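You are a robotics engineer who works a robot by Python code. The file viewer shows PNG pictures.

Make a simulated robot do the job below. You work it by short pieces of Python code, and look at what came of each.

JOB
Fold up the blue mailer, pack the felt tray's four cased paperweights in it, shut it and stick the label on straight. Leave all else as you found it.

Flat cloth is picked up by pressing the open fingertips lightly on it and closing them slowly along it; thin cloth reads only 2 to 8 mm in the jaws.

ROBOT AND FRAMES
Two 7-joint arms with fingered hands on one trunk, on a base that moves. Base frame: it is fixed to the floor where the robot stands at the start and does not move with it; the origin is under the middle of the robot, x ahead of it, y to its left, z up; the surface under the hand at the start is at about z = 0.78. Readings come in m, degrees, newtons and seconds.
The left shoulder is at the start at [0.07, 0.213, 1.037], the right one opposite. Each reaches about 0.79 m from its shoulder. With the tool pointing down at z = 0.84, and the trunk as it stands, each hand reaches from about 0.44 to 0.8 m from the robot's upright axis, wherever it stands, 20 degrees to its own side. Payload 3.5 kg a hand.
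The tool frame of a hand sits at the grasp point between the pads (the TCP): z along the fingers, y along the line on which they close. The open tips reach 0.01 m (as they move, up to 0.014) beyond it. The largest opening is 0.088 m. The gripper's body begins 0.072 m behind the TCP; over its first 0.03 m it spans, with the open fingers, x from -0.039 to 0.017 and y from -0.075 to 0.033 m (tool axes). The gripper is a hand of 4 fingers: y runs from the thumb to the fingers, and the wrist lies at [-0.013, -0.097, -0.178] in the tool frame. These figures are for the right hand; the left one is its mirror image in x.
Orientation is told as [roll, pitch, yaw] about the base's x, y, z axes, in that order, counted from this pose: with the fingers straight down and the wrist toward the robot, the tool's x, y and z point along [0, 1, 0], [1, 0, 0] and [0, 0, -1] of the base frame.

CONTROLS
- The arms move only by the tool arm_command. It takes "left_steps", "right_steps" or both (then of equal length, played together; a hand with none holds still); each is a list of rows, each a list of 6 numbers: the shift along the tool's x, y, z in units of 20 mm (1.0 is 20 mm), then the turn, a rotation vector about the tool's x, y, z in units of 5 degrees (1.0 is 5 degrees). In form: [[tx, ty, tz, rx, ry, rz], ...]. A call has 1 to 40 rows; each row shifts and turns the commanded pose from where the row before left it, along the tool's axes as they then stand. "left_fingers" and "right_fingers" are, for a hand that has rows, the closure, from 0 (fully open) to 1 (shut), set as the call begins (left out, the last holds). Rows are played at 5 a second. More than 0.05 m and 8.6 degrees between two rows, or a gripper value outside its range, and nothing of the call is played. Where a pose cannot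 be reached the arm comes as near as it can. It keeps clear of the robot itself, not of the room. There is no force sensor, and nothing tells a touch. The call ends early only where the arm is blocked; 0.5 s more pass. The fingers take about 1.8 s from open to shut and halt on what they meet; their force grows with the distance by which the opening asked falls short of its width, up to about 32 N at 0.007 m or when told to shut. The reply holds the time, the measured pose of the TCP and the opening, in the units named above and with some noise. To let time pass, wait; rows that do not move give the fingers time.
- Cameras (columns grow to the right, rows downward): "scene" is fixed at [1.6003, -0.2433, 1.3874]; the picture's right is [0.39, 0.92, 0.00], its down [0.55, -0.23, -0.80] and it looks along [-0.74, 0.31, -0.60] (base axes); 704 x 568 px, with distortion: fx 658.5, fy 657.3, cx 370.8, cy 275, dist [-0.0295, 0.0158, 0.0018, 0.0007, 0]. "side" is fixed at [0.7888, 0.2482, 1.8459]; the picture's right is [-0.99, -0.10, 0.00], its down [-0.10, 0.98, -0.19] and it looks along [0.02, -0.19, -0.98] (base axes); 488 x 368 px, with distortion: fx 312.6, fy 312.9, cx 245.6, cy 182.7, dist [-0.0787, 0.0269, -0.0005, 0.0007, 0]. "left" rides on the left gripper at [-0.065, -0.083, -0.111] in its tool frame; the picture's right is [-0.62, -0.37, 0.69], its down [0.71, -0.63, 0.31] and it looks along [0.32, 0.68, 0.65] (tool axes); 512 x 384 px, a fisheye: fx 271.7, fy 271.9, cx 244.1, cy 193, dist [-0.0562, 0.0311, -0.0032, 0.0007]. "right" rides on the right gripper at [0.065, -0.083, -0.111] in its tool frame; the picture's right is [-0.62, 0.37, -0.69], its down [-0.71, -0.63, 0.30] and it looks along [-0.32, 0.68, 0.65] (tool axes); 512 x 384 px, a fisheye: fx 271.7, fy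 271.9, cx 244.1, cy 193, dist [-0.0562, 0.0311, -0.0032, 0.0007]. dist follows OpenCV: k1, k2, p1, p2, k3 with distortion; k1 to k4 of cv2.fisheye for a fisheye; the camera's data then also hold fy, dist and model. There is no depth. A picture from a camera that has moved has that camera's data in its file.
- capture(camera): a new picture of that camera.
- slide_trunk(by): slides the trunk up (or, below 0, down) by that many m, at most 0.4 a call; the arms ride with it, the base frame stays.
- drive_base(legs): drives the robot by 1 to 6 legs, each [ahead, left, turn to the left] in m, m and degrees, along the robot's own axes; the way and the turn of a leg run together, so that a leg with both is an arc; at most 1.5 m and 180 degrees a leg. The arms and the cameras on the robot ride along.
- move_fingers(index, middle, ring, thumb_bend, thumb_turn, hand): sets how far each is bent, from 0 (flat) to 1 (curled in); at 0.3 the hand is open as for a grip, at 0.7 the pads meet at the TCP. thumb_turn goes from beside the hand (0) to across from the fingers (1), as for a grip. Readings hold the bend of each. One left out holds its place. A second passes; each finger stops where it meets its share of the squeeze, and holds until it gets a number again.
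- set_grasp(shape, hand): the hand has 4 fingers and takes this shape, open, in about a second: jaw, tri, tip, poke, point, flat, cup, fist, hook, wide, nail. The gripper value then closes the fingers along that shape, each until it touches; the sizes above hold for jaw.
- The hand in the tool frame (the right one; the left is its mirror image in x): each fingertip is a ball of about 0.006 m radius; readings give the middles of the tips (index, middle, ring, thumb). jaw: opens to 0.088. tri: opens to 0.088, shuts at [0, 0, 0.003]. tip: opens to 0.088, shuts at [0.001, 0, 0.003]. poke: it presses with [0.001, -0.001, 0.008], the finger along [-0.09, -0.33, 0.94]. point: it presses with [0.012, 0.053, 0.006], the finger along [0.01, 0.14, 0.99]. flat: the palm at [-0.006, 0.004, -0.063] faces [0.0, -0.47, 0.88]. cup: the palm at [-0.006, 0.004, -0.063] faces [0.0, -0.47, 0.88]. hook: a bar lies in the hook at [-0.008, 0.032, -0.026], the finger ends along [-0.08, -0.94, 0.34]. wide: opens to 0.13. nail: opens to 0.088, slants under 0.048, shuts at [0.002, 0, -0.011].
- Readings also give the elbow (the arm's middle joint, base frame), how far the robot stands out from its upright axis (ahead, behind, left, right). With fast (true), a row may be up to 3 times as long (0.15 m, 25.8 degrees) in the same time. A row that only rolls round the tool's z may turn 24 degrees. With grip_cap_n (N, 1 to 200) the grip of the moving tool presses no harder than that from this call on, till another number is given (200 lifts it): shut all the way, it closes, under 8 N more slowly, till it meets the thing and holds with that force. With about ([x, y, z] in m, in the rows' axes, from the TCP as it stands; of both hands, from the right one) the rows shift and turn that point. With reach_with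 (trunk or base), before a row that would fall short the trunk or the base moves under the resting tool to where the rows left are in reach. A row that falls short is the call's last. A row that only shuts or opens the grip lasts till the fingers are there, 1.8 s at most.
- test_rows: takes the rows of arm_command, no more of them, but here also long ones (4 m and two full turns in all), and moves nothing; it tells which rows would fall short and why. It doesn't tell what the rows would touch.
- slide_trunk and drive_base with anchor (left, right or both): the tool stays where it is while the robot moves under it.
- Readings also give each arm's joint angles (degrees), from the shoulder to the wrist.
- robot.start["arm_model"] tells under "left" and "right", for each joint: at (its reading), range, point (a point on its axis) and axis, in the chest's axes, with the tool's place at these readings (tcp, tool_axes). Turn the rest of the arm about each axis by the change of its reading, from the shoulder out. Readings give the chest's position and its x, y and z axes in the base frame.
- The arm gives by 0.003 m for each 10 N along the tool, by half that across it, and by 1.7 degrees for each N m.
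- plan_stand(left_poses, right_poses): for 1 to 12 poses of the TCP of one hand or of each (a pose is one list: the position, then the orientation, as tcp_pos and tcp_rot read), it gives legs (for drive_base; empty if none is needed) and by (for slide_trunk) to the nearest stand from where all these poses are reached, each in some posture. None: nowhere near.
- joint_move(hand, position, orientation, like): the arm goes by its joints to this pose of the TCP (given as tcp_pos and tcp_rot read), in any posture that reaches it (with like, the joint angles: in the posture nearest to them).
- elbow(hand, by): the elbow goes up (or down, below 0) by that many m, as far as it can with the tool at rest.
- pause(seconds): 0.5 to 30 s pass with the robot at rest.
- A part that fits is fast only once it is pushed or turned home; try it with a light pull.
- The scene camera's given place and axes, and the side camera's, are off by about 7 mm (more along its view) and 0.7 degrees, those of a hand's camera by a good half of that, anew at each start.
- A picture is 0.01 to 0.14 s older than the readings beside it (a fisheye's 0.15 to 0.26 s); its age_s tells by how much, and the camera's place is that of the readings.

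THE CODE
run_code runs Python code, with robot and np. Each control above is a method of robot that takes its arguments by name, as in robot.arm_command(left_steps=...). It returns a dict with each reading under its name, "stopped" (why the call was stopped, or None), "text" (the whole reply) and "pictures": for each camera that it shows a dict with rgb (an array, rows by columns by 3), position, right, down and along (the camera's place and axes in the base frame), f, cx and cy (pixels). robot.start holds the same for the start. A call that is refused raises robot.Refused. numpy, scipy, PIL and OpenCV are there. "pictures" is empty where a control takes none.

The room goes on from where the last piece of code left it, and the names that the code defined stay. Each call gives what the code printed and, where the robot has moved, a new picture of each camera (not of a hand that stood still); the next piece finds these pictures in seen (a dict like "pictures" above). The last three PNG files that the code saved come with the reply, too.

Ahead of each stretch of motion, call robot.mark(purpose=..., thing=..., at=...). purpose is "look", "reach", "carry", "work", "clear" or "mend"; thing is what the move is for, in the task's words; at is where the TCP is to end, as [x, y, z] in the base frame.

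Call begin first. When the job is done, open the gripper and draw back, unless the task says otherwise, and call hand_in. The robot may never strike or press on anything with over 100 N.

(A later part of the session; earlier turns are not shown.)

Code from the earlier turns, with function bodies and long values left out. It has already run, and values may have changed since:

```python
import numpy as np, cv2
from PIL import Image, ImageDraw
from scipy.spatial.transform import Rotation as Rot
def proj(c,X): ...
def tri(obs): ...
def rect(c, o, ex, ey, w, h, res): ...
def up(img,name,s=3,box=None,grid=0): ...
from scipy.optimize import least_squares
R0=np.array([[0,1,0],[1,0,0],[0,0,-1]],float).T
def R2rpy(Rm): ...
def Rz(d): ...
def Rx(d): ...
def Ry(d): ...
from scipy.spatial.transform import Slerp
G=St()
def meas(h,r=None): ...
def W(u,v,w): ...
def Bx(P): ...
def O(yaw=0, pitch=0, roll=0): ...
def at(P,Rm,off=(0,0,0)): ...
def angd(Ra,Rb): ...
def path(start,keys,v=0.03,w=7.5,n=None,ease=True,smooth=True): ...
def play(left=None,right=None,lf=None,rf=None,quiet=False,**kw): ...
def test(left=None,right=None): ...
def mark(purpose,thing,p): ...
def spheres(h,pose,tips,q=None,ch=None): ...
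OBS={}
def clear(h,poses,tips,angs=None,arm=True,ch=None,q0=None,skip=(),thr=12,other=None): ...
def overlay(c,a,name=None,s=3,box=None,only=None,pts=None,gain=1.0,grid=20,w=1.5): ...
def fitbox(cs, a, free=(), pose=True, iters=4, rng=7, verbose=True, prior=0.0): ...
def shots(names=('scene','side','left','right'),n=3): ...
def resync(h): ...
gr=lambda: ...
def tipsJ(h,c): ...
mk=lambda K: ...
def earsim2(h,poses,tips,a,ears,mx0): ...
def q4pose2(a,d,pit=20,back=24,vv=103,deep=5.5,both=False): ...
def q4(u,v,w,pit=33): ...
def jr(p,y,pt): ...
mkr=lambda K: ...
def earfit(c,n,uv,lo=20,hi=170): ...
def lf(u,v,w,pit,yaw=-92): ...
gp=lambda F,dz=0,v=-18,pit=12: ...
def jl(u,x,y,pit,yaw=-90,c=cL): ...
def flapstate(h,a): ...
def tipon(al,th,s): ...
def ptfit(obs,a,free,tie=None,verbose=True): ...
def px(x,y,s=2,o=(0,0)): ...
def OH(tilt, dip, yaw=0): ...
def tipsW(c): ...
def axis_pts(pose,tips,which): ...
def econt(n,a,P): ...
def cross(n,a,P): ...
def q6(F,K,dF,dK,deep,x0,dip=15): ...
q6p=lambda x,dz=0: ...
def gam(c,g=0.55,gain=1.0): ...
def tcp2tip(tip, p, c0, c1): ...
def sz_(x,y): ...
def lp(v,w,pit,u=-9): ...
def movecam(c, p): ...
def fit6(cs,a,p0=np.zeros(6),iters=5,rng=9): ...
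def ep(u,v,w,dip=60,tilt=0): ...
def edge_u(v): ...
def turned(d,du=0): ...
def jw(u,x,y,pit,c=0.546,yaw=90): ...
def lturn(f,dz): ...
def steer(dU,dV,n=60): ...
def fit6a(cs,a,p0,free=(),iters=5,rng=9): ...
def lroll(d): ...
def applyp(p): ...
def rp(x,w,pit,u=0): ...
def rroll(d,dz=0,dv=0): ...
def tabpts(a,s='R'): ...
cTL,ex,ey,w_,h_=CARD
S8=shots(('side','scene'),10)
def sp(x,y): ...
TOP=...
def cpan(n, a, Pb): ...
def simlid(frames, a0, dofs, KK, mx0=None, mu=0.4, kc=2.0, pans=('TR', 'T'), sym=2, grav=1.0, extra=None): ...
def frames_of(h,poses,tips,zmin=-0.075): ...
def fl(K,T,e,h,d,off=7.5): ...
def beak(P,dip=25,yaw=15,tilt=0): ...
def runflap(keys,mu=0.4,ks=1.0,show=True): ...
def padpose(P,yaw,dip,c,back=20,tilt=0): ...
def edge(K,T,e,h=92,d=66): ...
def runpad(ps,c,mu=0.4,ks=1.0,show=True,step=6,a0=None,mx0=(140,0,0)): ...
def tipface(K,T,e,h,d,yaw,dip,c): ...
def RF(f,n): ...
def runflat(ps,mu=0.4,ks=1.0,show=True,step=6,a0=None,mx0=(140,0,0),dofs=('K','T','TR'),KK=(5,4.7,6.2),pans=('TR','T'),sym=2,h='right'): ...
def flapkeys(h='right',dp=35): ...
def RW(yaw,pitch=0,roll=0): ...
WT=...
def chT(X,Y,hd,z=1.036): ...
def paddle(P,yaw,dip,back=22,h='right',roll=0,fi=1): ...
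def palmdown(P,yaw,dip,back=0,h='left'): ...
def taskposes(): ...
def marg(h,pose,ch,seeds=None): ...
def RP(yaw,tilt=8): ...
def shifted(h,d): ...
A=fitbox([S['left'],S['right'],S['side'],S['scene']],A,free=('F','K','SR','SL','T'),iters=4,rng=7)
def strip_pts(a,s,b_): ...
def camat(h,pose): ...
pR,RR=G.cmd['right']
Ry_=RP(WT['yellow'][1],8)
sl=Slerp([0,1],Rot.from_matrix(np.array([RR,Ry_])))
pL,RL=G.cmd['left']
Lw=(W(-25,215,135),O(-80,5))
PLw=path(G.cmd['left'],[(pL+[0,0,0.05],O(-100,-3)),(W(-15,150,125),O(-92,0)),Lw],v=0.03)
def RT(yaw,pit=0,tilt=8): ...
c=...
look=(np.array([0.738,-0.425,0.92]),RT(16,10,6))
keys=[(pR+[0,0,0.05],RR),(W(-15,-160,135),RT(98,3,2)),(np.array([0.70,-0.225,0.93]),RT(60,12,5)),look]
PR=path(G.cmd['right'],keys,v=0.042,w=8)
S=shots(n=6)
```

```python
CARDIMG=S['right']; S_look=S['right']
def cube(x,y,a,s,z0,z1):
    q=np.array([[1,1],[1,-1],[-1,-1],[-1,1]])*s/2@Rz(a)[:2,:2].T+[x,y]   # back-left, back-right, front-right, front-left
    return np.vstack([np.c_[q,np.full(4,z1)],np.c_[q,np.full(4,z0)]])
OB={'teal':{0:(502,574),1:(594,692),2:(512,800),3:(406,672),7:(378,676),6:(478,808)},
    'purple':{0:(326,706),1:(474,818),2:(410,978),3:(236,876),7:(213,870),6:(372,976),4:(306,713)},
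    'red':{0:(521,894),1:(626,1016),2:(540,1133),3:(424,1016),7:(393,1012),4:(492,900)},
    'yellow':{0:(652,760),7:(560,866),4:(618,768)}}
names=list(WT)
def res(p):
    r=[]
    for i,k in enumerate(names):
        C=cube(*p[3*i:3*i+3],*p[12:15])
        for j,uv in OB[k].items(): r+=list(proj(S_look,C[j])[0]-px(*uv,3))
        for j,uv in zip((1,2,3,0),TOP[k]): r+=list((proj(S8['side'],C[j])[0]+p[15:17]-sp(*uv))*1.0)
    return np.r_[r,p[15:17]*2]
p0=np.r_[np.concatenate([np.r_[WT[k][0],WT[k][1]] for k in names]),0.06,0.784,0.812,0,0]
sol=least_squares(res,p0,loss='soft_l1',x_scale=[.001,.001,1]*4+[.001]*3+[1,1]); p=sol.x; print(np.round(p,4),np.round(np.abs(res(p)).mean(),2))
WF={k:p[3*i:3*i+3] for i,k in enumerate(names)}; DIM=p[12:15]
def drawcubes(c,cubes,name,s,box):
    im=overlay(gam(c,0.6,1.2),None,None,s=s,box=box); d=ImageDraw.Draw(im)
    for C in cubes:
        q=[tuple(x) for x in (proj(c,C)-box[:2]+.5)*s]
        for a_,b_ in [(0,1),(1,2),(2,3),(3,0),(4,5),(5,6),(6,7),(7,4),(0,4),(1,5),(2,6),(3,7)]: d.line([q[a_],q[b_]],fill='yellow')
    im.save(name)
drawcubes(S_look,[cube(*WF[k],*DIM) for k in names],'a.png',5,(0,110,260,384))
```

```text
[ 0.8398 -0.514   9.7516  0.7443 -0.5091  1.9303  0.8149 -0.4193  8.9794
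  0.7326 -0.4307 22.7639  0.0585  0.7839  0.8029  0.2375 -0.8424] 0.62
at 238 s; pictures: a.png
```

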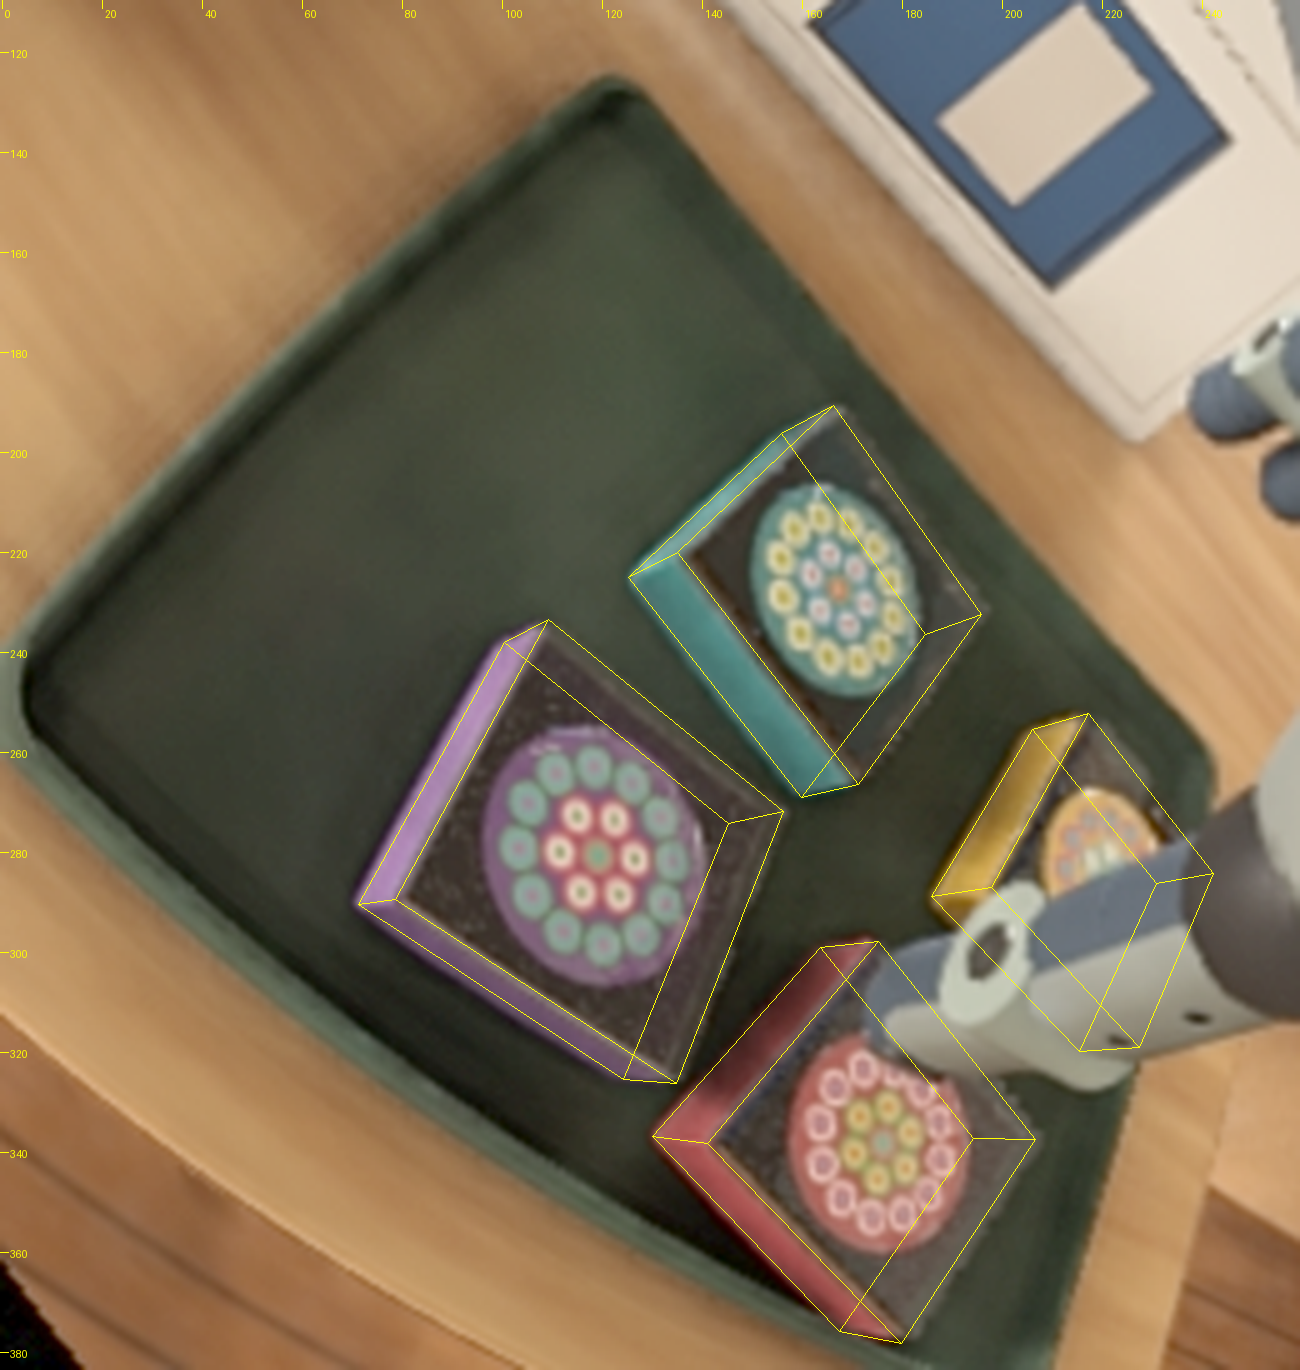

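```python
A=fitbox([S['left'],S['side'],S['scene']],A,free=('F','K'),iters=3,rng=6); resync('right')
Pt=[tri([(S_look,px(*a,5,(0,110))),(S8['side'],sp(*b_))]) for a,b_ in [((610,78),(228,868)),((-10,690),(855,742))]]; print(Pt)
ZG=0.797; OFFX=-0.002
def grasp(k,j,tilt=7,pit=0):
    x,y,a=WF[k]; Rg=RT(a+90*j,pit,tilt); return at(np.array([x,y,ZG]),Rg,(OFFX,0,0))
def place(u,v,w=16.5,tilt=7,pit=0): return at(W(u,v,w),RT(G.A+90,pit,tilt),(OFFX,0,0))
def upz(p,d): return (p[0]+[0,0,d],p[1])
def obsW(skip=()):
    for k in names:
        OBS.pop(k,None)
        if k not in skip: OBS[k]=(np.r_[WF[k][:2],DIM[1:].mean()],Rz(WF[k][2]),np.array([DIM[0]/2,DIM[0]/2,(DIM[2]-DIM[1])/2]))
obsW()
g=grasp('yellow',0); PA=path(G.cmd['right'],[(g[0]+[-0.012,0.01,0.065],RT(11,3,7)),upz(g,0.025)],v=0.035)+[upz(g,0.011),upz(g,0.003),g]; print(len(PA))
Q=clear('right',PA,tipsW(0.44),A,thr=15); test(right=PA)
```

```text
fit: shift from start [-122.7  -13.8] ang 14.63 {'F': 88.3, 'K': 86.0} n 657 med 0.72 {'F': 52, 'K': 83}
[(array([ 0.83960286, -0.29386523,  0.78604422]), [0.7, 0.3]), (array([ 0.65326353, -0.35581297,  0.79263937]), [1.5, 0.3])]
9
right clear: yellow/th 5@8, yellow/idx 6@8, yellow/mid 6@8, yellow/idxT 7@7, yellow/ring 7@8, yellow/thT 7@7, yellow/midT 7@7, yellow/ringT 7@7, table/thT 8@8, table/idxT 8@8, table/midT 9@8, table/ringT 13@8
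   q end [ 101.   87.   78.   63.   51.   -2. -103.] min margin [ 61.  43.  48.  47.  12. 109.  66.]
every row is in reach
right fingertips at the last pose, as now bent (base frame): [[0.883, -0.499, 0.794], [0.886, -0.513, 0.797], [0.888, -0.526, 0.801], [0.797, -0.519, 0.795]]
at 238 s; pictures: scene, side
```

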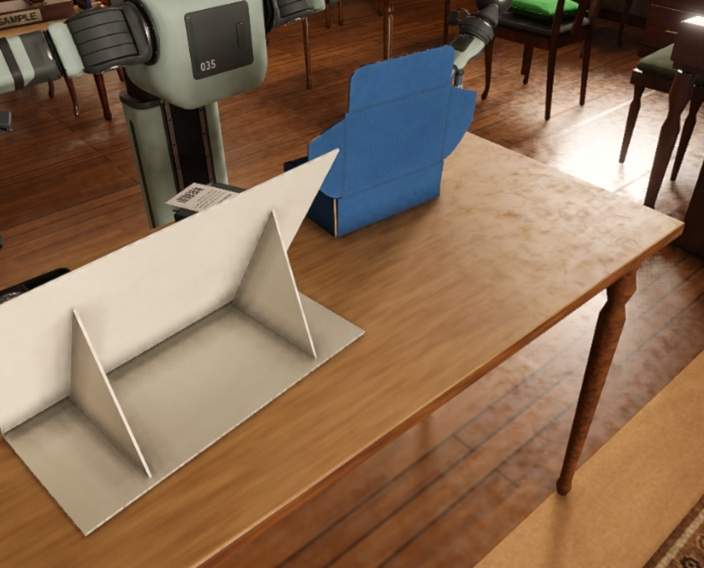

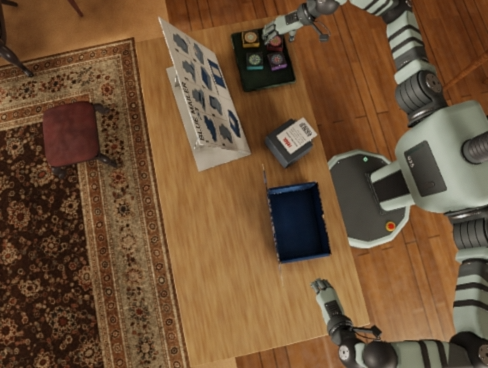

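```python
ZG=0.7965; TL_=4
g=grasp('yellow',0,TL_); PA=path(G.cmd['right'],[(g[0]+[-0.012,0.01,0.065],RT(11,3,5)),upz(g,0.025)],v=0.035)+[upz(g,0.011),upz(g,0.003),g]
mark('reach','yellow cased paperweight',g)
play(right=PA,quiet=True); print(np.round((meas('right')[0]-g[0])*1000,1),G.last['time_s'])
S=shots(('right','side'),3)
drawcubes(S['right'],[cube(*WF[k],*DIM) for k in names],'a.png',3,(0,100,400,384))
```

```text
[ 1.4  1.9 -0.2] 240.5
at 241 s; pictures: scene, right, side, a.png
```

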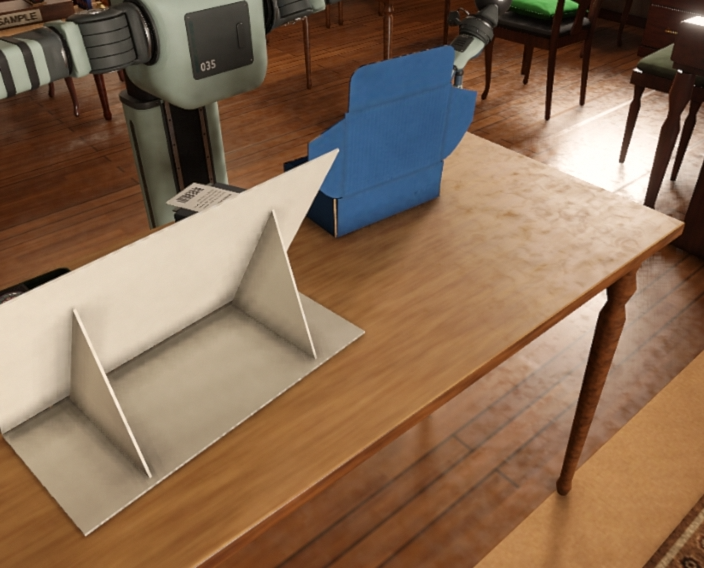

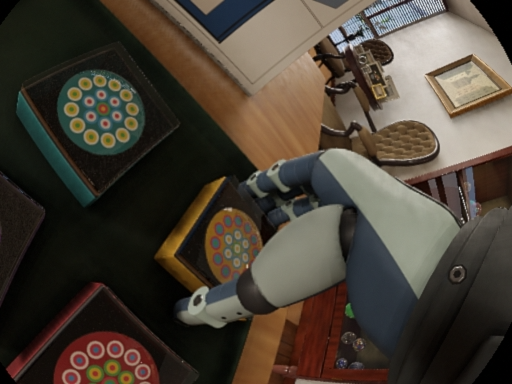

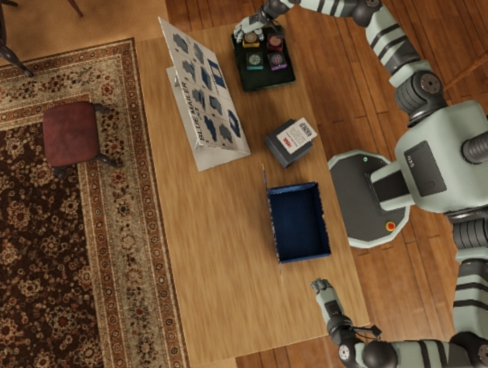

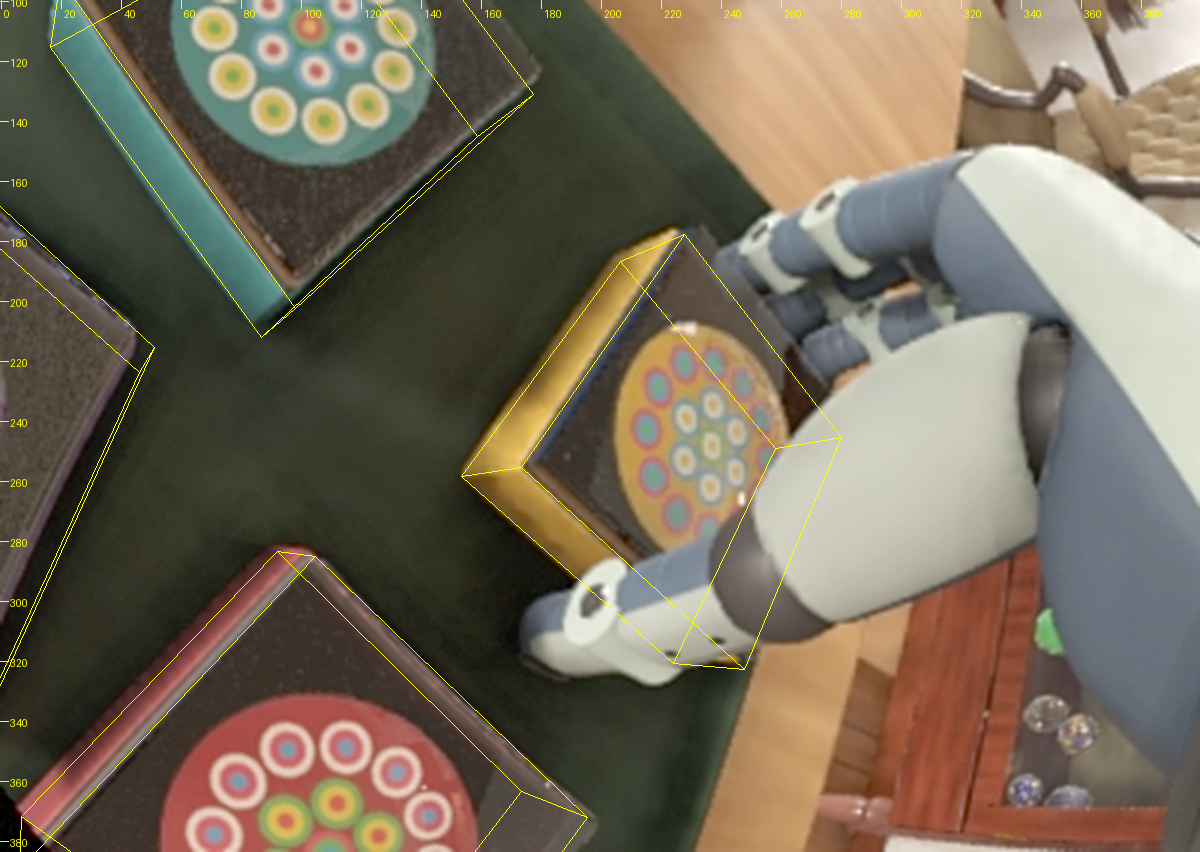

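```python
def carrykeys(g,yaw0,u,v,tl=4):
    y1=G.A+90; f=lambda t:yaw0+(y1-yaw0)*t; pit=10 if abs(y1-yaw0)>40 else 0
    k=[upz(g,0.03),(np.r_[g[0][:2]*0.8+np.array([0.72,-0.28])*0.2,0.88],RT(f(0.08),pit*0.5,tl)),(np.array([0.705,-0.23,0.905]),RT(f(0.5),pit,tl)),(W(min(u,-10),-150,118),RT(f(0.86),pit*0.4,tl))]
    if v>0: k+=[(W(u*0.6-5,v-40,108),RT(f(0.99),0,tl))]
    else: k+=[(W(u*0.6-8,v-22,108),RT(f(0.98),0,tl))]
    return k+[place(u,v,75,tl),place(u,v,42,tl)]
obsW(('yellow',))
PC=[g]*3+[upz(g,0.008)]+path(upz(g,0.008),carrykeys(g,WF['yellow'][2],35,47),v=0.042,w=8); print(len(PC))
Q=clear('right',PC,tipsW(0.55),A,thr=22,skip=('table',),other=spheres('left',meas('left'),G.last['left_fingertips'])); test(right=PC)
```

```text
27
right clear: T/wrist 13@26, U/wrist 14@26, PL/mid 15@26, IL/mid 15@26, K/ringT 16@26, IL/idx 16@26, PL/idx 16@26, K/ring 16@26, PL/ring 17@26, IL/ring 17@26, T/palm 17@26, T/ring 18@26, T/ringT 18@24, KL/mid 20@26, IL/ringT 20@26, PL/ringT 20@24, IL/midT 21@26, KL/idx 21@26, PL/midT 21@24, IL/idxT 21@26, PL/idxT 22@24, KL/ring 22@26
   q end [105.  10.  68.  78.  35. -20. -92.] min margin [55. 33. 55. 18. 14. 93. 64.]
every row is in reach
right fingertips at the last pose, as now bent (base frame): [[0.622, 0.26, 0.818], [0.636, 0.264, 0.82], [0.649, 0.267, 0.824], [0.649, 0.176, 0.819]]
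at 241 s; pictures: scene, side
```

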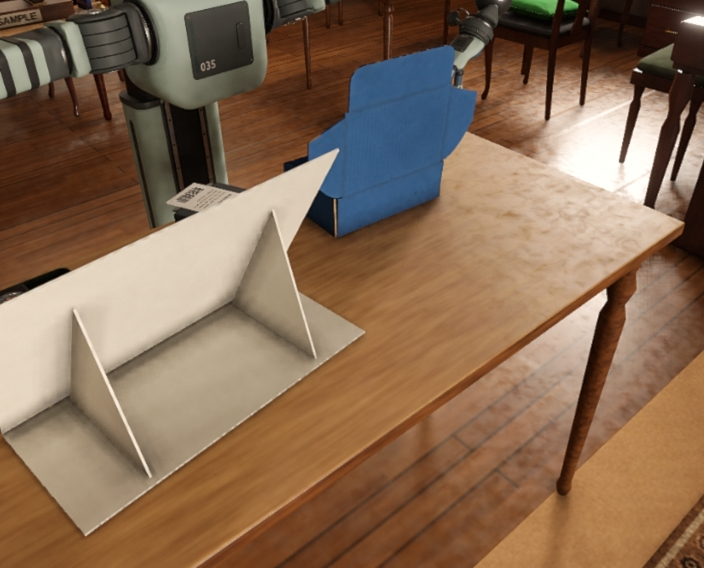

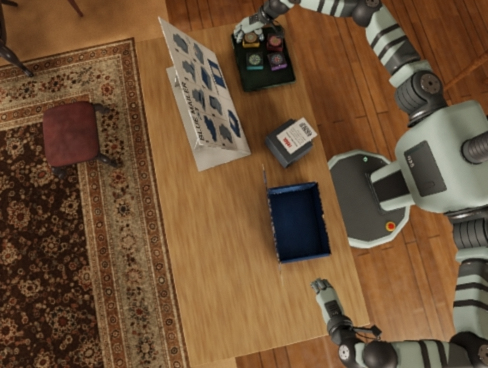

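```python
mark('carry','yellow cased paperweight',place(35,47,16.5,4))
play(right=[g]*3+[upz(g,0.006),upz(g,0.018),upz(g,0.035)],rf=1.0,grip_cap_n=18)
S=shots(('right',),3)
drawcubes(S['right'],[cube(*WF['yellow'],*DIM)+[0,0,0.035]],'a.png',3,(0,100,400,384))
```

```text
left B [-23.3 212.9 137.3] err mm [ 1.2 -0.9  2.3] deg 0.2 jaw gap 0.0439 bend [0.5, 0.5, 0.5, 0.5, 1.0] q [116.3, 52.4, 72.2, 80.5, 68.5, -50.4, -138.0]
    tips B [[-23.4, 183.9, 136.8], [-9.5, 187.4, 136.0], [4.0, 189.3, 140.0], [-28.1, 240.8, 132.6]]
right B [  44.8 -709.1   53.3] err mm [1.3 0.7 1.9] deg 0.4 wide gap 0.0558 bend [0.51, 0.51, 0.51, 0.37, 0.99] q [104.2, 86.6, 83.5, 58.1, 60.1, -3.7, -107.0]
    tips B [[71.4, -705.7, 50.7], [71.3, -720.4, 50.9], [69.3, -734.0, 55.1], [6.6, -705.6, 50.9]]
t 242.9 stopped None chest [0.1831, -0.0531, 1.0372]
at 243 s; pictures: scene, right, side, a.png
```

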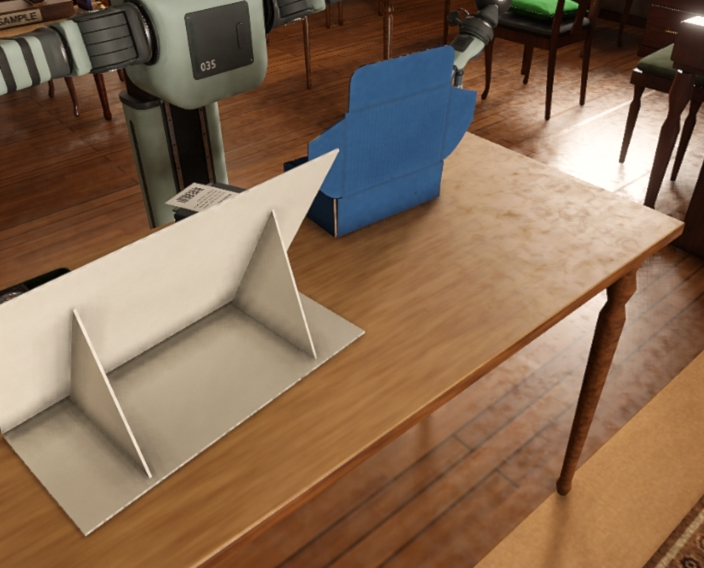

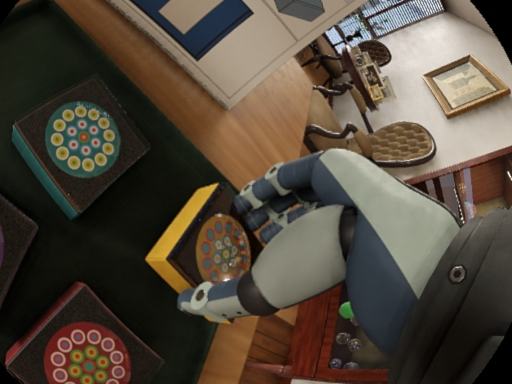

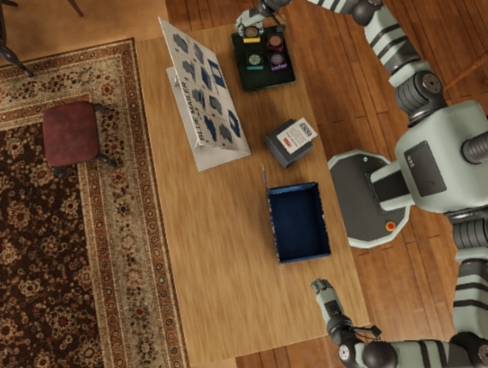

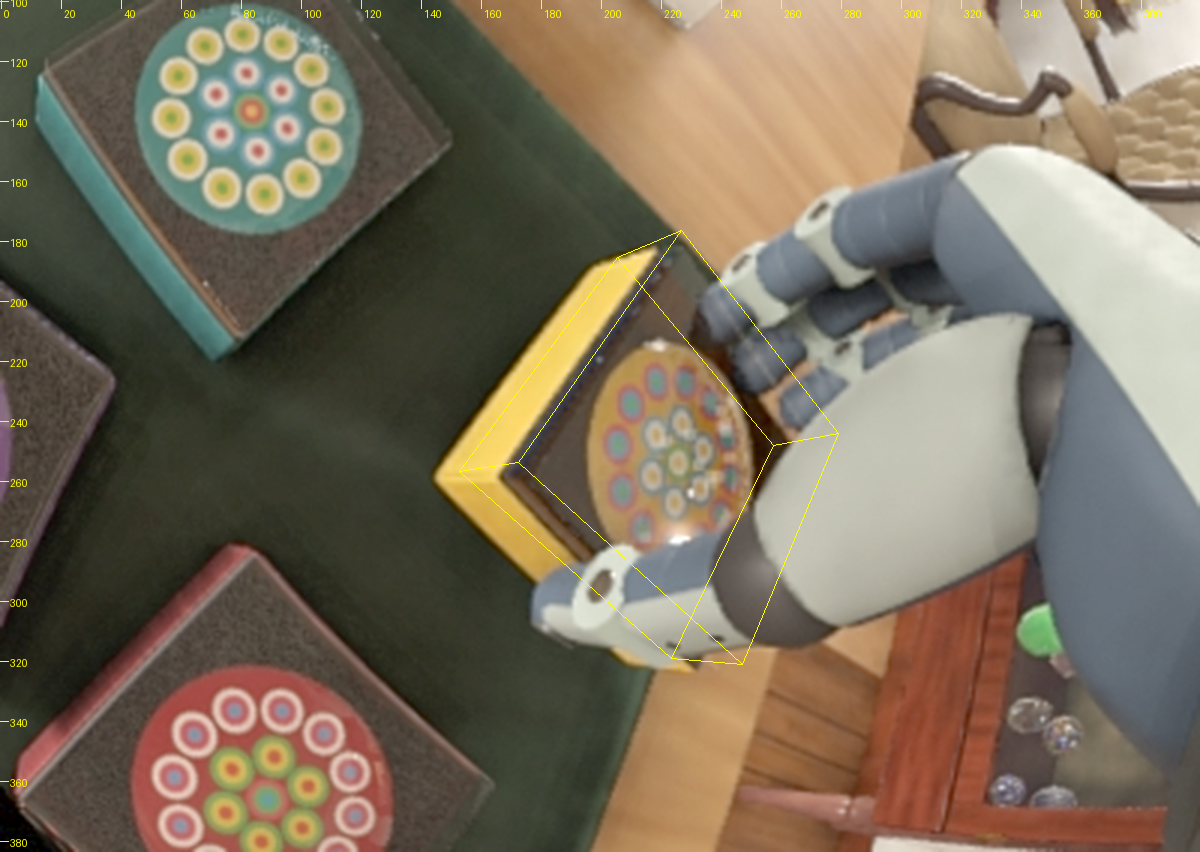

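```python
def fitheld(c,obs,C0,o=(0,100),s=3):
    ctr=C0.mean(0)
    def mk6(p): return (C0-ctr)@Rot.from_rotvec(np.radians(p[3:])).as_matrix().T+ctr+p[:3]/1000
    def res(p): return np.r_[np.concatenate([proj(c,mk6(p)[j])[0]-px(*uv,s,o) for j,uv in obs.items()]),p*0.08]
    p=least_squares(res,np.zeros(6)).x; print(np.round(p,1),np.round(res(p)[:-6],1)); return mk6(p)
Ch=fitheld(S['right'],{7:(432,477),4:(592,268),3:(497,475),0:(658,246),2:(695,672)},cube(*WF['yellow'],*DIM)+[0,0,0.035])
def inhand(C):
    p,Rm=meas('right'); ctr=C[4:].mean(0); ex_=(C[0]+C[1]-C[2]-C[3]); ey_=(C[0]+C[3]-C[1]-C[2]); ex_/=np.linalg.norm(ex_); ey_/=np.linalg.norm(ey_); Ro=np.c_[ex_,ey_,np.cross(ex_,ey_)]
    return Rm.T@(ctr-p),Rm.T@Ro
hp,hR=inhand(Ch); print(np.round(hp*1000,1),np.round(Rot.from_matrix(meas('right')[1]@hR).as_euler('xyz',degrees=True),1),Ch[4:,2])
drawcubes(S['right'],[Ch],'a.png',4,(120,150,300,350))
```

```text
[-2.6  0.4 -8.   5.6  1.9 -0.5] [ 0.1 -0.2 -0.2 -0.3 -0.1  0.1  0.1  0.4  0.2  0.1]
[ 0.5 -3.9 22.4] [5.8 1.  9.3] [0.8134068  0.80747894 0.8084546  0.81438246]
at 243 s; pictures: a.png
```

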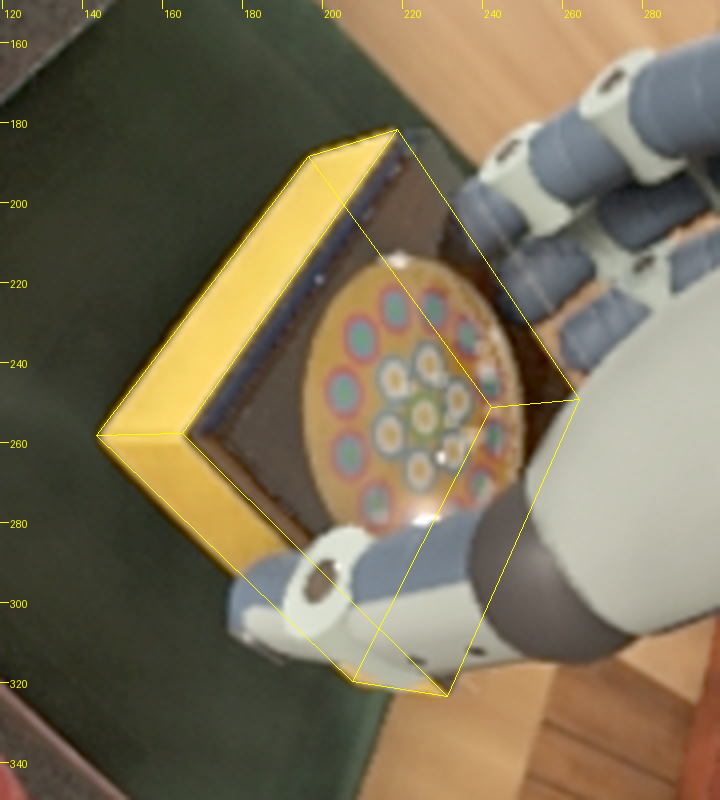

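```python
def placeheld(u,v,w,hp,hR,yaw):
    # hand pose that puts the held case's bottom centre at (u,v,w), level, with world yaw `yaw`
    Rm=Rz(yaw)@hR.T; return (W(u,v,w)-Rm@hp,Rm)
def carrykeys(start,yaw0,u,v,hp,hR):
    yo=np.degrees(np.arctan2(*(start[1]@hR)[1::-1,0])); y1=G.A+90; dy=y1-yaw0; pit=10 if abs(dy)>40 else 0
    fin=lambda w:placeheld(u,v,w,hp,hR,yo+dy); sl=Slerp([0,1],Rot.from_matrix(np.array([start[1],fin(3)[1]])))
    def R_(t,p): return sl(t).as_matrix()@Rot.from_euler('x',-p,degrees=True).as_matrix()
    k=[(np.r_[start[0][:2]*0.8+np.array([0.72,-0.28])*0.2,0.885],R_(0.08,pit*0.5)),(np.array([0.705,-0.23,0.915]),R_(0.5,pit)),(W(min(u,-10),-150,130),R_(0.86,pit*0.4))]
    k+=[(W(u*0.6-5,v-40,118),R_(0.99,0))] if v>0 else [(W(u*0.6-8,v-22,120),R_(0.98,0))]
    return k+[fin(62),fin(28)],fin
print(angd(RT(10,10,0),RT(10,0,0)@Rot.from_euler('x',-10,degrees=True).as_matrix()))
ks,fin=carrykeys(G.cmd['right'],WF['yellow'][2],35,47,hp,hR)
PC=path(G.cmd['right'],ks,v=0.042,w=8); print(len(PC),np.round(R2rpy(fin(3)[1]),1),np.round(Bx(fin(3)[0]),1))
Q=clear('right',PC,tipsW(0.55),A,thr=18,skip=('table',),other=spheres('left',meas('left'),G.last['left_fingertips'])); test(right=PC)
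```

```text
0.0
23 [ -9.8  -1.  104.7] [31.7 50.5 25.2]
right clear: PL/mid 14@22, IL/mid 14@22, PL/idx 14@22, IL/idx 14@22, PL/ring 15@22, IL/ring 15@22, IL/ringT 17@22, IL/midT 17@22, IL/idxT 18@22, PL/ringT 18@21
   q end [106.  12.  70.  84.  35. -12. -93.] min margin [ 57.  35.  53.  15.  15. 101.  65.]
every row is in reach
right fingertips at the last pose, as now bent (base frame): [[0.624, 0.246, 0.827], [0.637, 0.25, 0.83], [0.65, 0.253, 0.835], [0.645, 0.185, 0.827]]
at 243 s; pictures: scene, side
```

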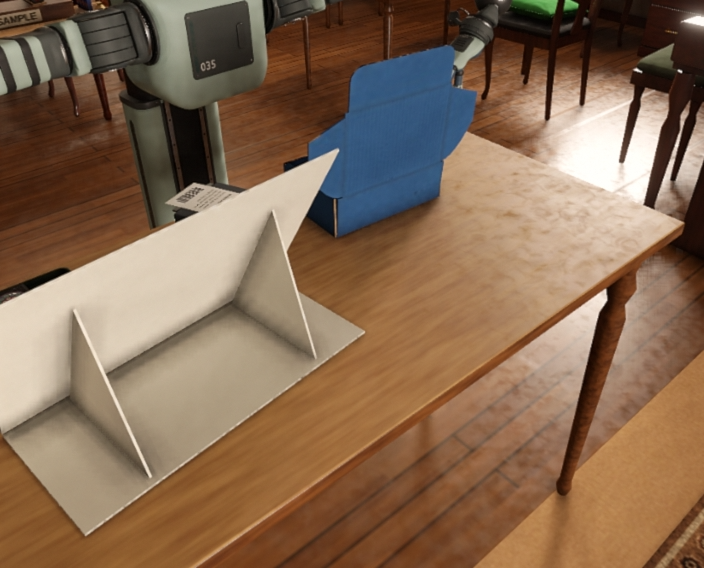

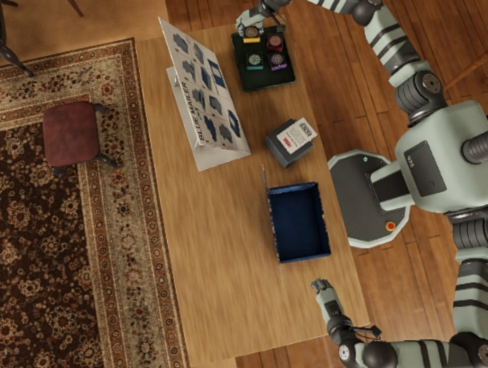

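```python
def yellowc(c):
    f=c['rgb'].astype(float)[150:330,130:230]; m=(f[...,0]>170)&(f[...,1]>130)&(f[...,2]<0.55*f[...,1]); yy,xx=np.nonzero(m); return np.round([xx.mean(),yy.mean(),m.sum()],2)
a_=yellowc(S['right']); S2=shots(('right',),6); b_=yellowc(S2['right']); print(a_,b_)
if np.abs(a_-b_)[:2].max()<0.7:
    play(right=PC)
    S=shots(n=3)
    p,Rm=meas('right'); Cp=(cube(0,0,0,DIM[0],0,DIM[2]-DIM[1])@hR.T+hp)@Rm.T+p
    drawcubes(S['right'],[Cp],'a.png',3,(0,50,400,384)); print(np.round(Bx(Cp[4:]),1))
    overlay(gam(S['side'],0.5,1.3),A,'c.png',s=8,box=(255,165,345,275),only=['B','F'],pts=Cp[:4])
```

```text
[  49.6    74.53 1296.  ] [  49.59   74.54 1295.  ]
left B [-24.1 214.7 136.9] err mm [0.5 0.9 1.9] deg 0.2 jaw gap 0.0439 bend [0.5, 0.5, 0.5, 0.5, 1.0] q [116.2, 52.8, 72.4, 81.0, 68.4, -50.1, -137.7]
    tips B [[-24.2, 185.6, 136.4], [-10.3, 189.1, 135.7], [3.2, 191.0, 139.6], [-28.9, 242.6, 132.1]]
right B [31.5 53.6 50.6] err mm [-0.2  3.1  0.4] deg 0.2 wide gap 0.0541 bend [0.52, 0.51, 0.51, 0.41, 0.99] q [99.5, 13.3, 80.6, 83.4, 44.4, -7.5, -99.3]
    tips B [[26.7, 79.5, 47.0], [40.8, 81.0, 49.5], [54.0, 80.1, 55.1], [32.1, 15.5, 47.0]]
t 248.1 stopped None chest [0.1825, -0.0508, 1.0386]
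[[ 5.9 79.6 28.4]
 [64.4 79.  28.3]
 [63.8 20.5 28.4]
 [ 5.3 21.1 28.5]]
at 248 s; pictures: scene, right, side, a.png, c.png
```

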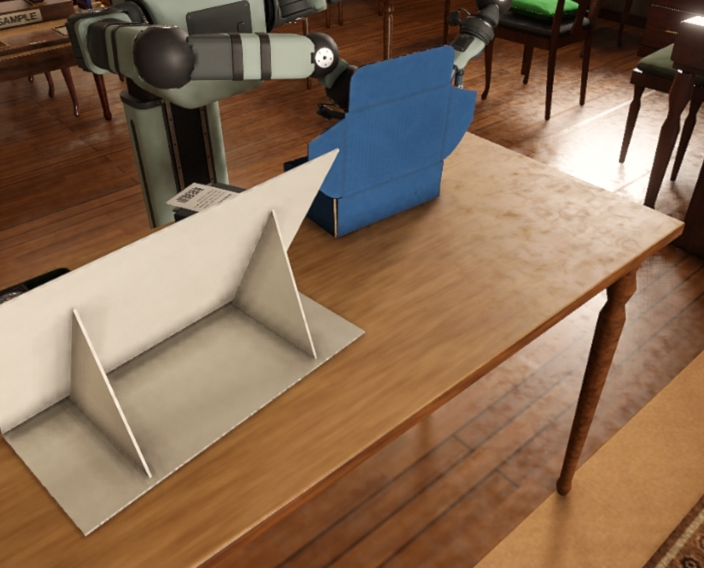

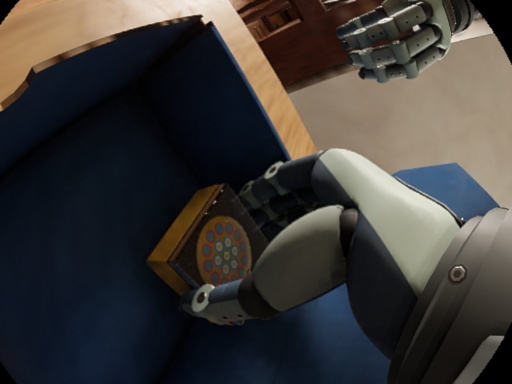

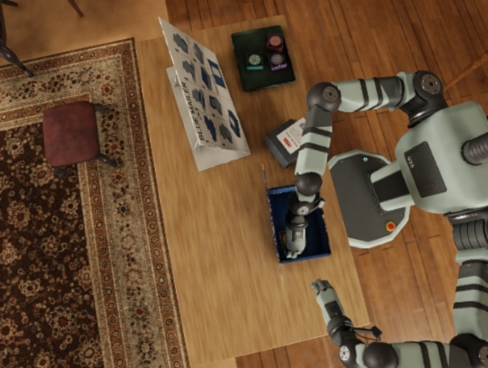

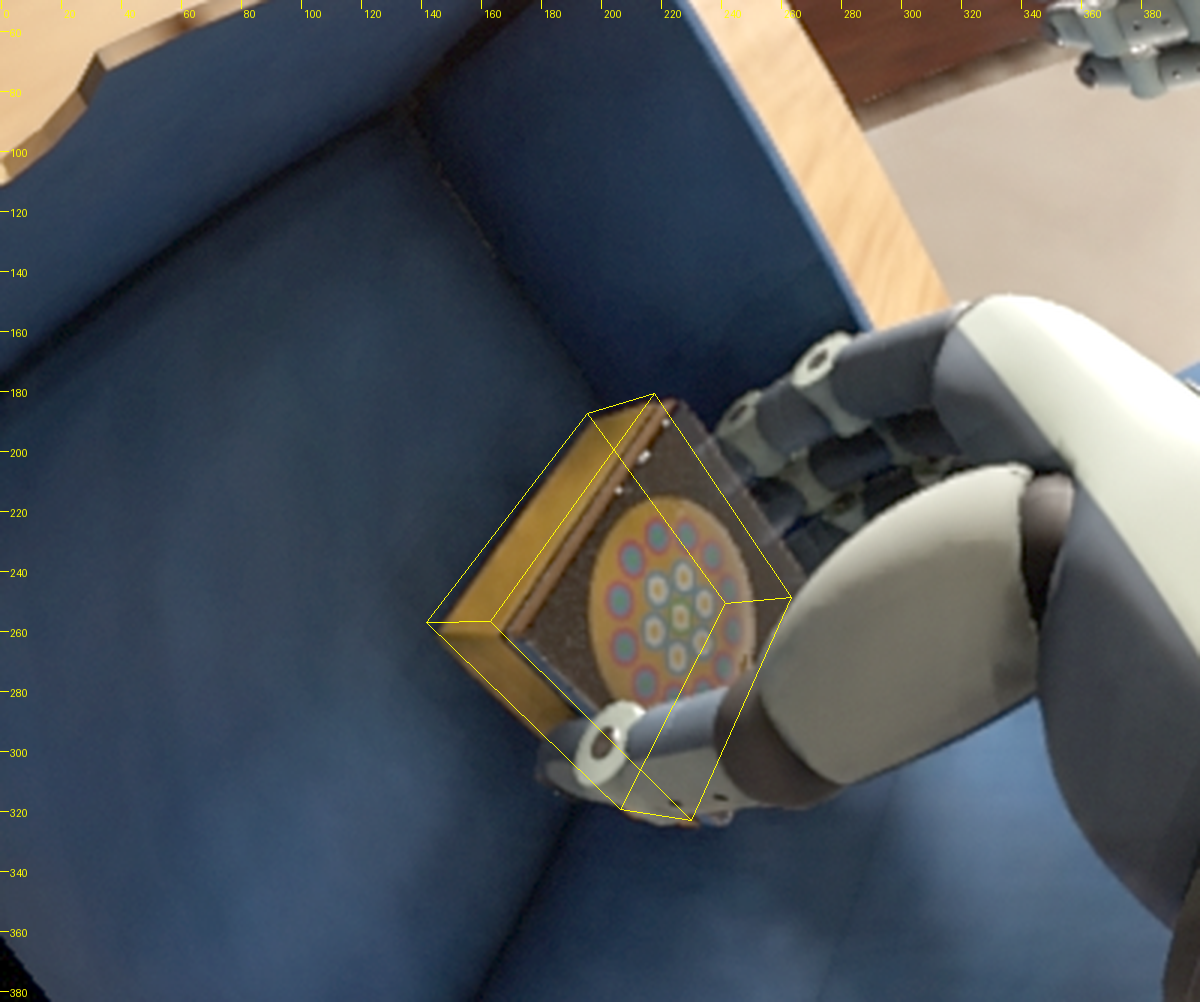

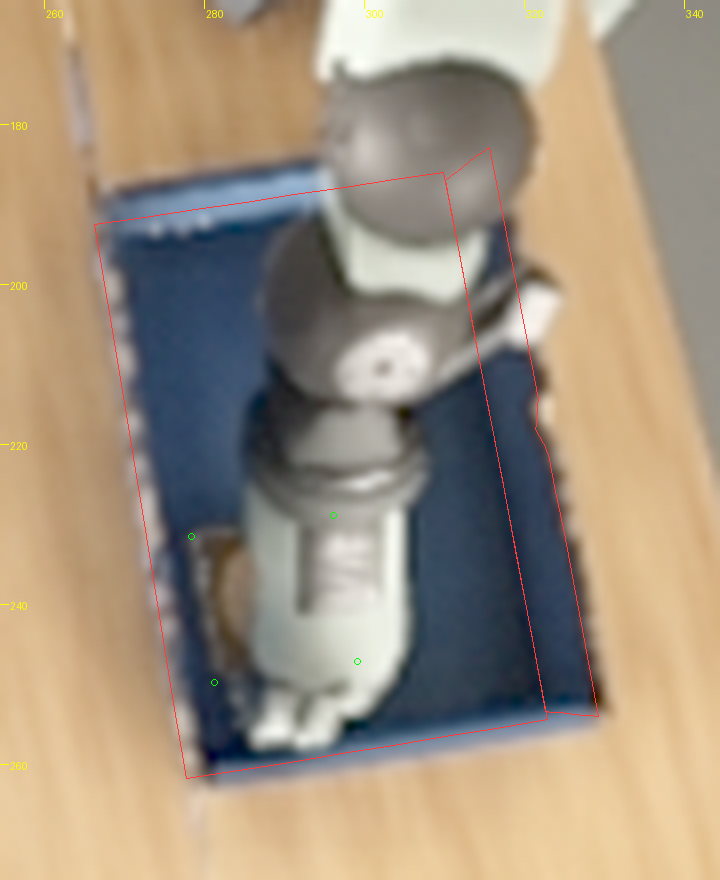

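```python
PD=[fin(17),fin(8),fin(3.5),fin(2)]; PD=[(p-(W(0,2,0)-W(0,0,0)),Rm) for p,Rm in PD]
def backkeys(start,g,yawg,tl=3):
    y0=G.A+90; pit=10 if abs(y0-yawg)>40 else 0; f=lambda t:y0+(yawg-y0)*t; b0=Bx(start[0])
    return [upz(start,0.035),(W(b0[0]*0.7-5,b0[1]-15,100),RT(f(0.02),0,6)),(W(min(b0[0],-10),-150,118),RT(f(0.14),pit*0.4,tl)),(np.array([0.705,-0.23,0.905]),RT(f(0.5),pit,tl)),(np.r_[g[0][:2]*0.85+np.array([0.72,-0.28])*0.15,0.868],RT(f(0.96),pit*0.3,tl)),upz(g,0.03)]
for j,tl,pit in [(1,3,0),(1,6,-3),(-1,0,0)]:
    g=grasp('teal',j,tl,pit); PB_=[PD[-1]]*2+path(PD[-1],backkeys(PD[-1],g,WF['teal'][2]+90*j,tl),v=0.044,w=8)+[upz(g,0.014),upz(g,0.004),g]; print(j,len(PB_))
    Q=clear('right',PD+PB_,tipsW(0.44),A,thr=14,skip=('table','B')); test(right=PD+PB_)
```

```text
1 25
right clear: teal/th 5@28, teal/idx 6@28, teal/mid 6@28, teal/ring 6@28, teal/idxT 7@27, teal/thT 7@27, teal/midT 7@27, teal/ringT 7@27, IL/ringT 12@1, IL/midT 12@2, IL/mid 12@2, IL/ring 12@3, PL/mid 12@6, PL/ring 13@6, IL/idxT 13@2, IL/idx 13@1, PL/idx 13@6
   q end [  99.   60.   23.   26.   -8.  -92. -120.] min margin [18. 36. 69. 24.  9. 23. 14.]
every row is in reach
right fingertips at the last pose, as now bent (base frame): [[0.805, -0.394, 0.794], [0.819, -0.391, 0.795], [0.832, -0.388, 0.799], [0.82, -0.456, 0.795]]
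1 25
right clear: teal/th 5@28, teal/idx 6@28, teal/idxT 6@27, teal/mid 7@28, teal/ring 7@28, teal/midT 7@27, teal/thT 7@27, teal/ringT 8@27, IL/ringT 12@1, IL/midT 12@2, IL/mid 12@2, IL/ring 12@3, PL/mid 12@6, PL/ring 13@6, IL/idxT 13@2, IL/idx 13@1, PL/idx 13@6
   q end [ 113.   61.    8.   40.   -9.  -82. -122.] min margin [17. 36. 69. 29.  7. 31. 10.]
every row is in reach
right fingertips at the last pose, as now bent (base frame): [[0.805, -0.394, 0.792], [0.819, -0.391, 0.794], [0.832, -0.388, 0.798], [0.82, -0.456, 0.796]]
-1 35
 unreachable right 21 2.5 1.3 [ 60.  92. 143. 137.  79.  22. -34.]
 unreachable right 22 5.8 3.0 [ 58.  94. 143. 135.  79.  24. -30.]
 unreachable right 23 9.6 4.9 [ 56.  96. 143. 133.  79.  26. -25.]
 unreachable right 24 13.8 7.1 [ 54.  96. 143. 131.  79.  28. -21.]
 unreachable right 25 18.3 9.4 [ 52.  97. 143. 128.  79.  30. -17.]
 unreachable right 26 22.7 11.7 [ 50.  97. 143. 125.  79.  31. -12.]
 unreachable right 27 27.0 14.1 [ 48.  97. 143. 121.  79.  33.  -9.]
 unreachable right 28 31.0 16.4 [ 47.  96. 143. 118.  79.  33.  -5.]
 unreachable right 29 34.6 18.5 [ 45.  96. 143. 114.  79.  34.  -2.]
 unreachable right 30 37.7 20.5 [ 44.  95. 143. 110.  79.  35.   0.]
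 unreachable right 31 40.3 22.3 [ 44.  93. 143. 106.  79.  36.   2.]
 unreachable right 32 42.4 23.7 [ 43.  92. 143. 102.  79.  36.   3.]
 unreachable right 33 42.4 24.1 [ 43.  90. 143.  98.  79.  37.   4.]
 unreachable right 34 40.7 23.3 [ 43.  86. 143.  92.  79.  39.   3.]
 unreachable right 35 40.1 22.4 [ 43.  82. 143.  87.  79.  41.   2.]
 unreachable right 36 39.4 20.8 [ 43.  79. 143.  83.  79.  44.   0.]
right clear: teal/th 5@38, teal/idx 6@38, teal/ring 6@38, teal/mid 6@38, teal/idxT 7@37, teal/midT 7@37, teal/thT 7@37, teal/ringT 7@37, IL/ringT 12@1, IL/midT 12@2, IL/mid 12@2, IL/ring 12@3, PL/mid 12@6, IL/idxT 13@2, PL/ring 13@6, IL/idx 13@1, PL/idx 13@6
   q end [122.  46.  20.  71.  73.  -3.  30.] min margin [41. 36.  4.  6.  5. 71. 72.]
every row is in reach
right fingertips at the last pose, as now bent (base frame): [[0.827, -0.443, 0.794], [0.813, -0.446, 0.794], [0.799, -0.448, 0.797], [0.812, -0.38, 0.794]]
at 248 s; pictures: scene, side
```

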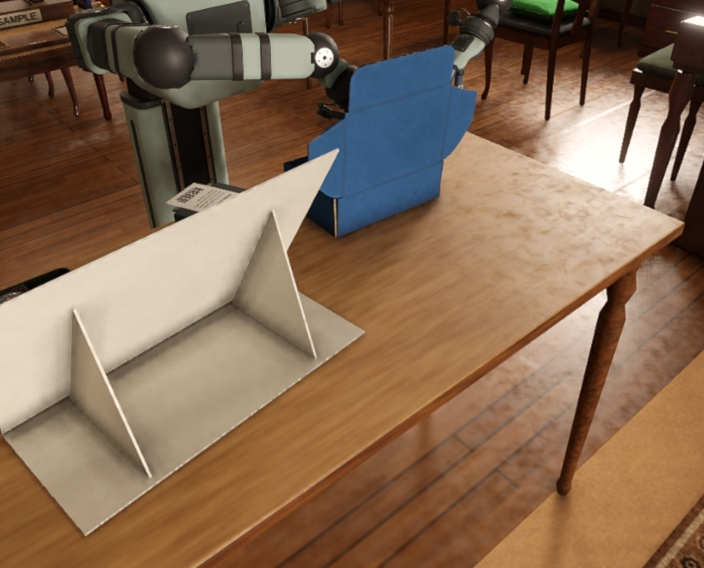

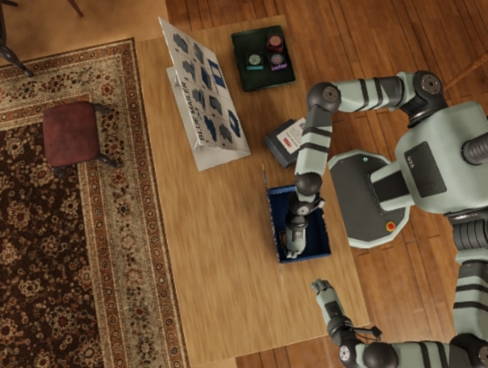

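```python
DIMF=np.array([0.0585,0.784,0.8095])
def obsW(skip=()):
    for k in names:
        OBS.pop(k,None)
        if k not in skip: OBS[k]=(np.r_[WF[k][:2],DIMF[1:].mean()],Rz(WF[k][2]),np.array([DIM[0]/2,DIM[0]/2,(DIMF[2]-DIMF[1])/2]))
obsW(('yellow',))
ZG=0.796
g=grasp('teal',1,3,-1); PB_=[PD[-1]]*2+path(PD[-1],backkeys(PD[-1],g,WF['teal'][2]+90,3),v=0.044,w=8)+[upz(g,0.016),upz(g,0.005),g]
play(right=PD,quiet=True); print(np.round(Bx(meas('right')[0])-Bx(PD[-1][0]),1))
mark('reach','teal cased paperweight',g)
play(right=PB_,rf=0.44,quiet=True); print(np.round((meas('right')[0]-g[0])*1000,1),G.last['time_s'],G.last['right_joint angles'])
S=shots(n=3)
drawcubes(S['right'],[cube(*WF[k],*DIM) for k in names[1:]],'a.png',3,(0,100,400,384))
def boxcube(u,v,a=0): P=W(u,v,0); return cube(P[0],P[1],G.A+a,DIM[0],0.783,0.808)
drawcubes(S['side'],[boxcube(35,48)],'c.png',8,(255,165,345,275))
```

```text
[0.6 0.4 0.6]
[0.5 1.5 1.2] 257.3 [104.3, 57.0, 19.3, 28.8, 21.7, -90.0, -146.8]
at 257 s; pictures: scene, right, side, a.png, c.png
```

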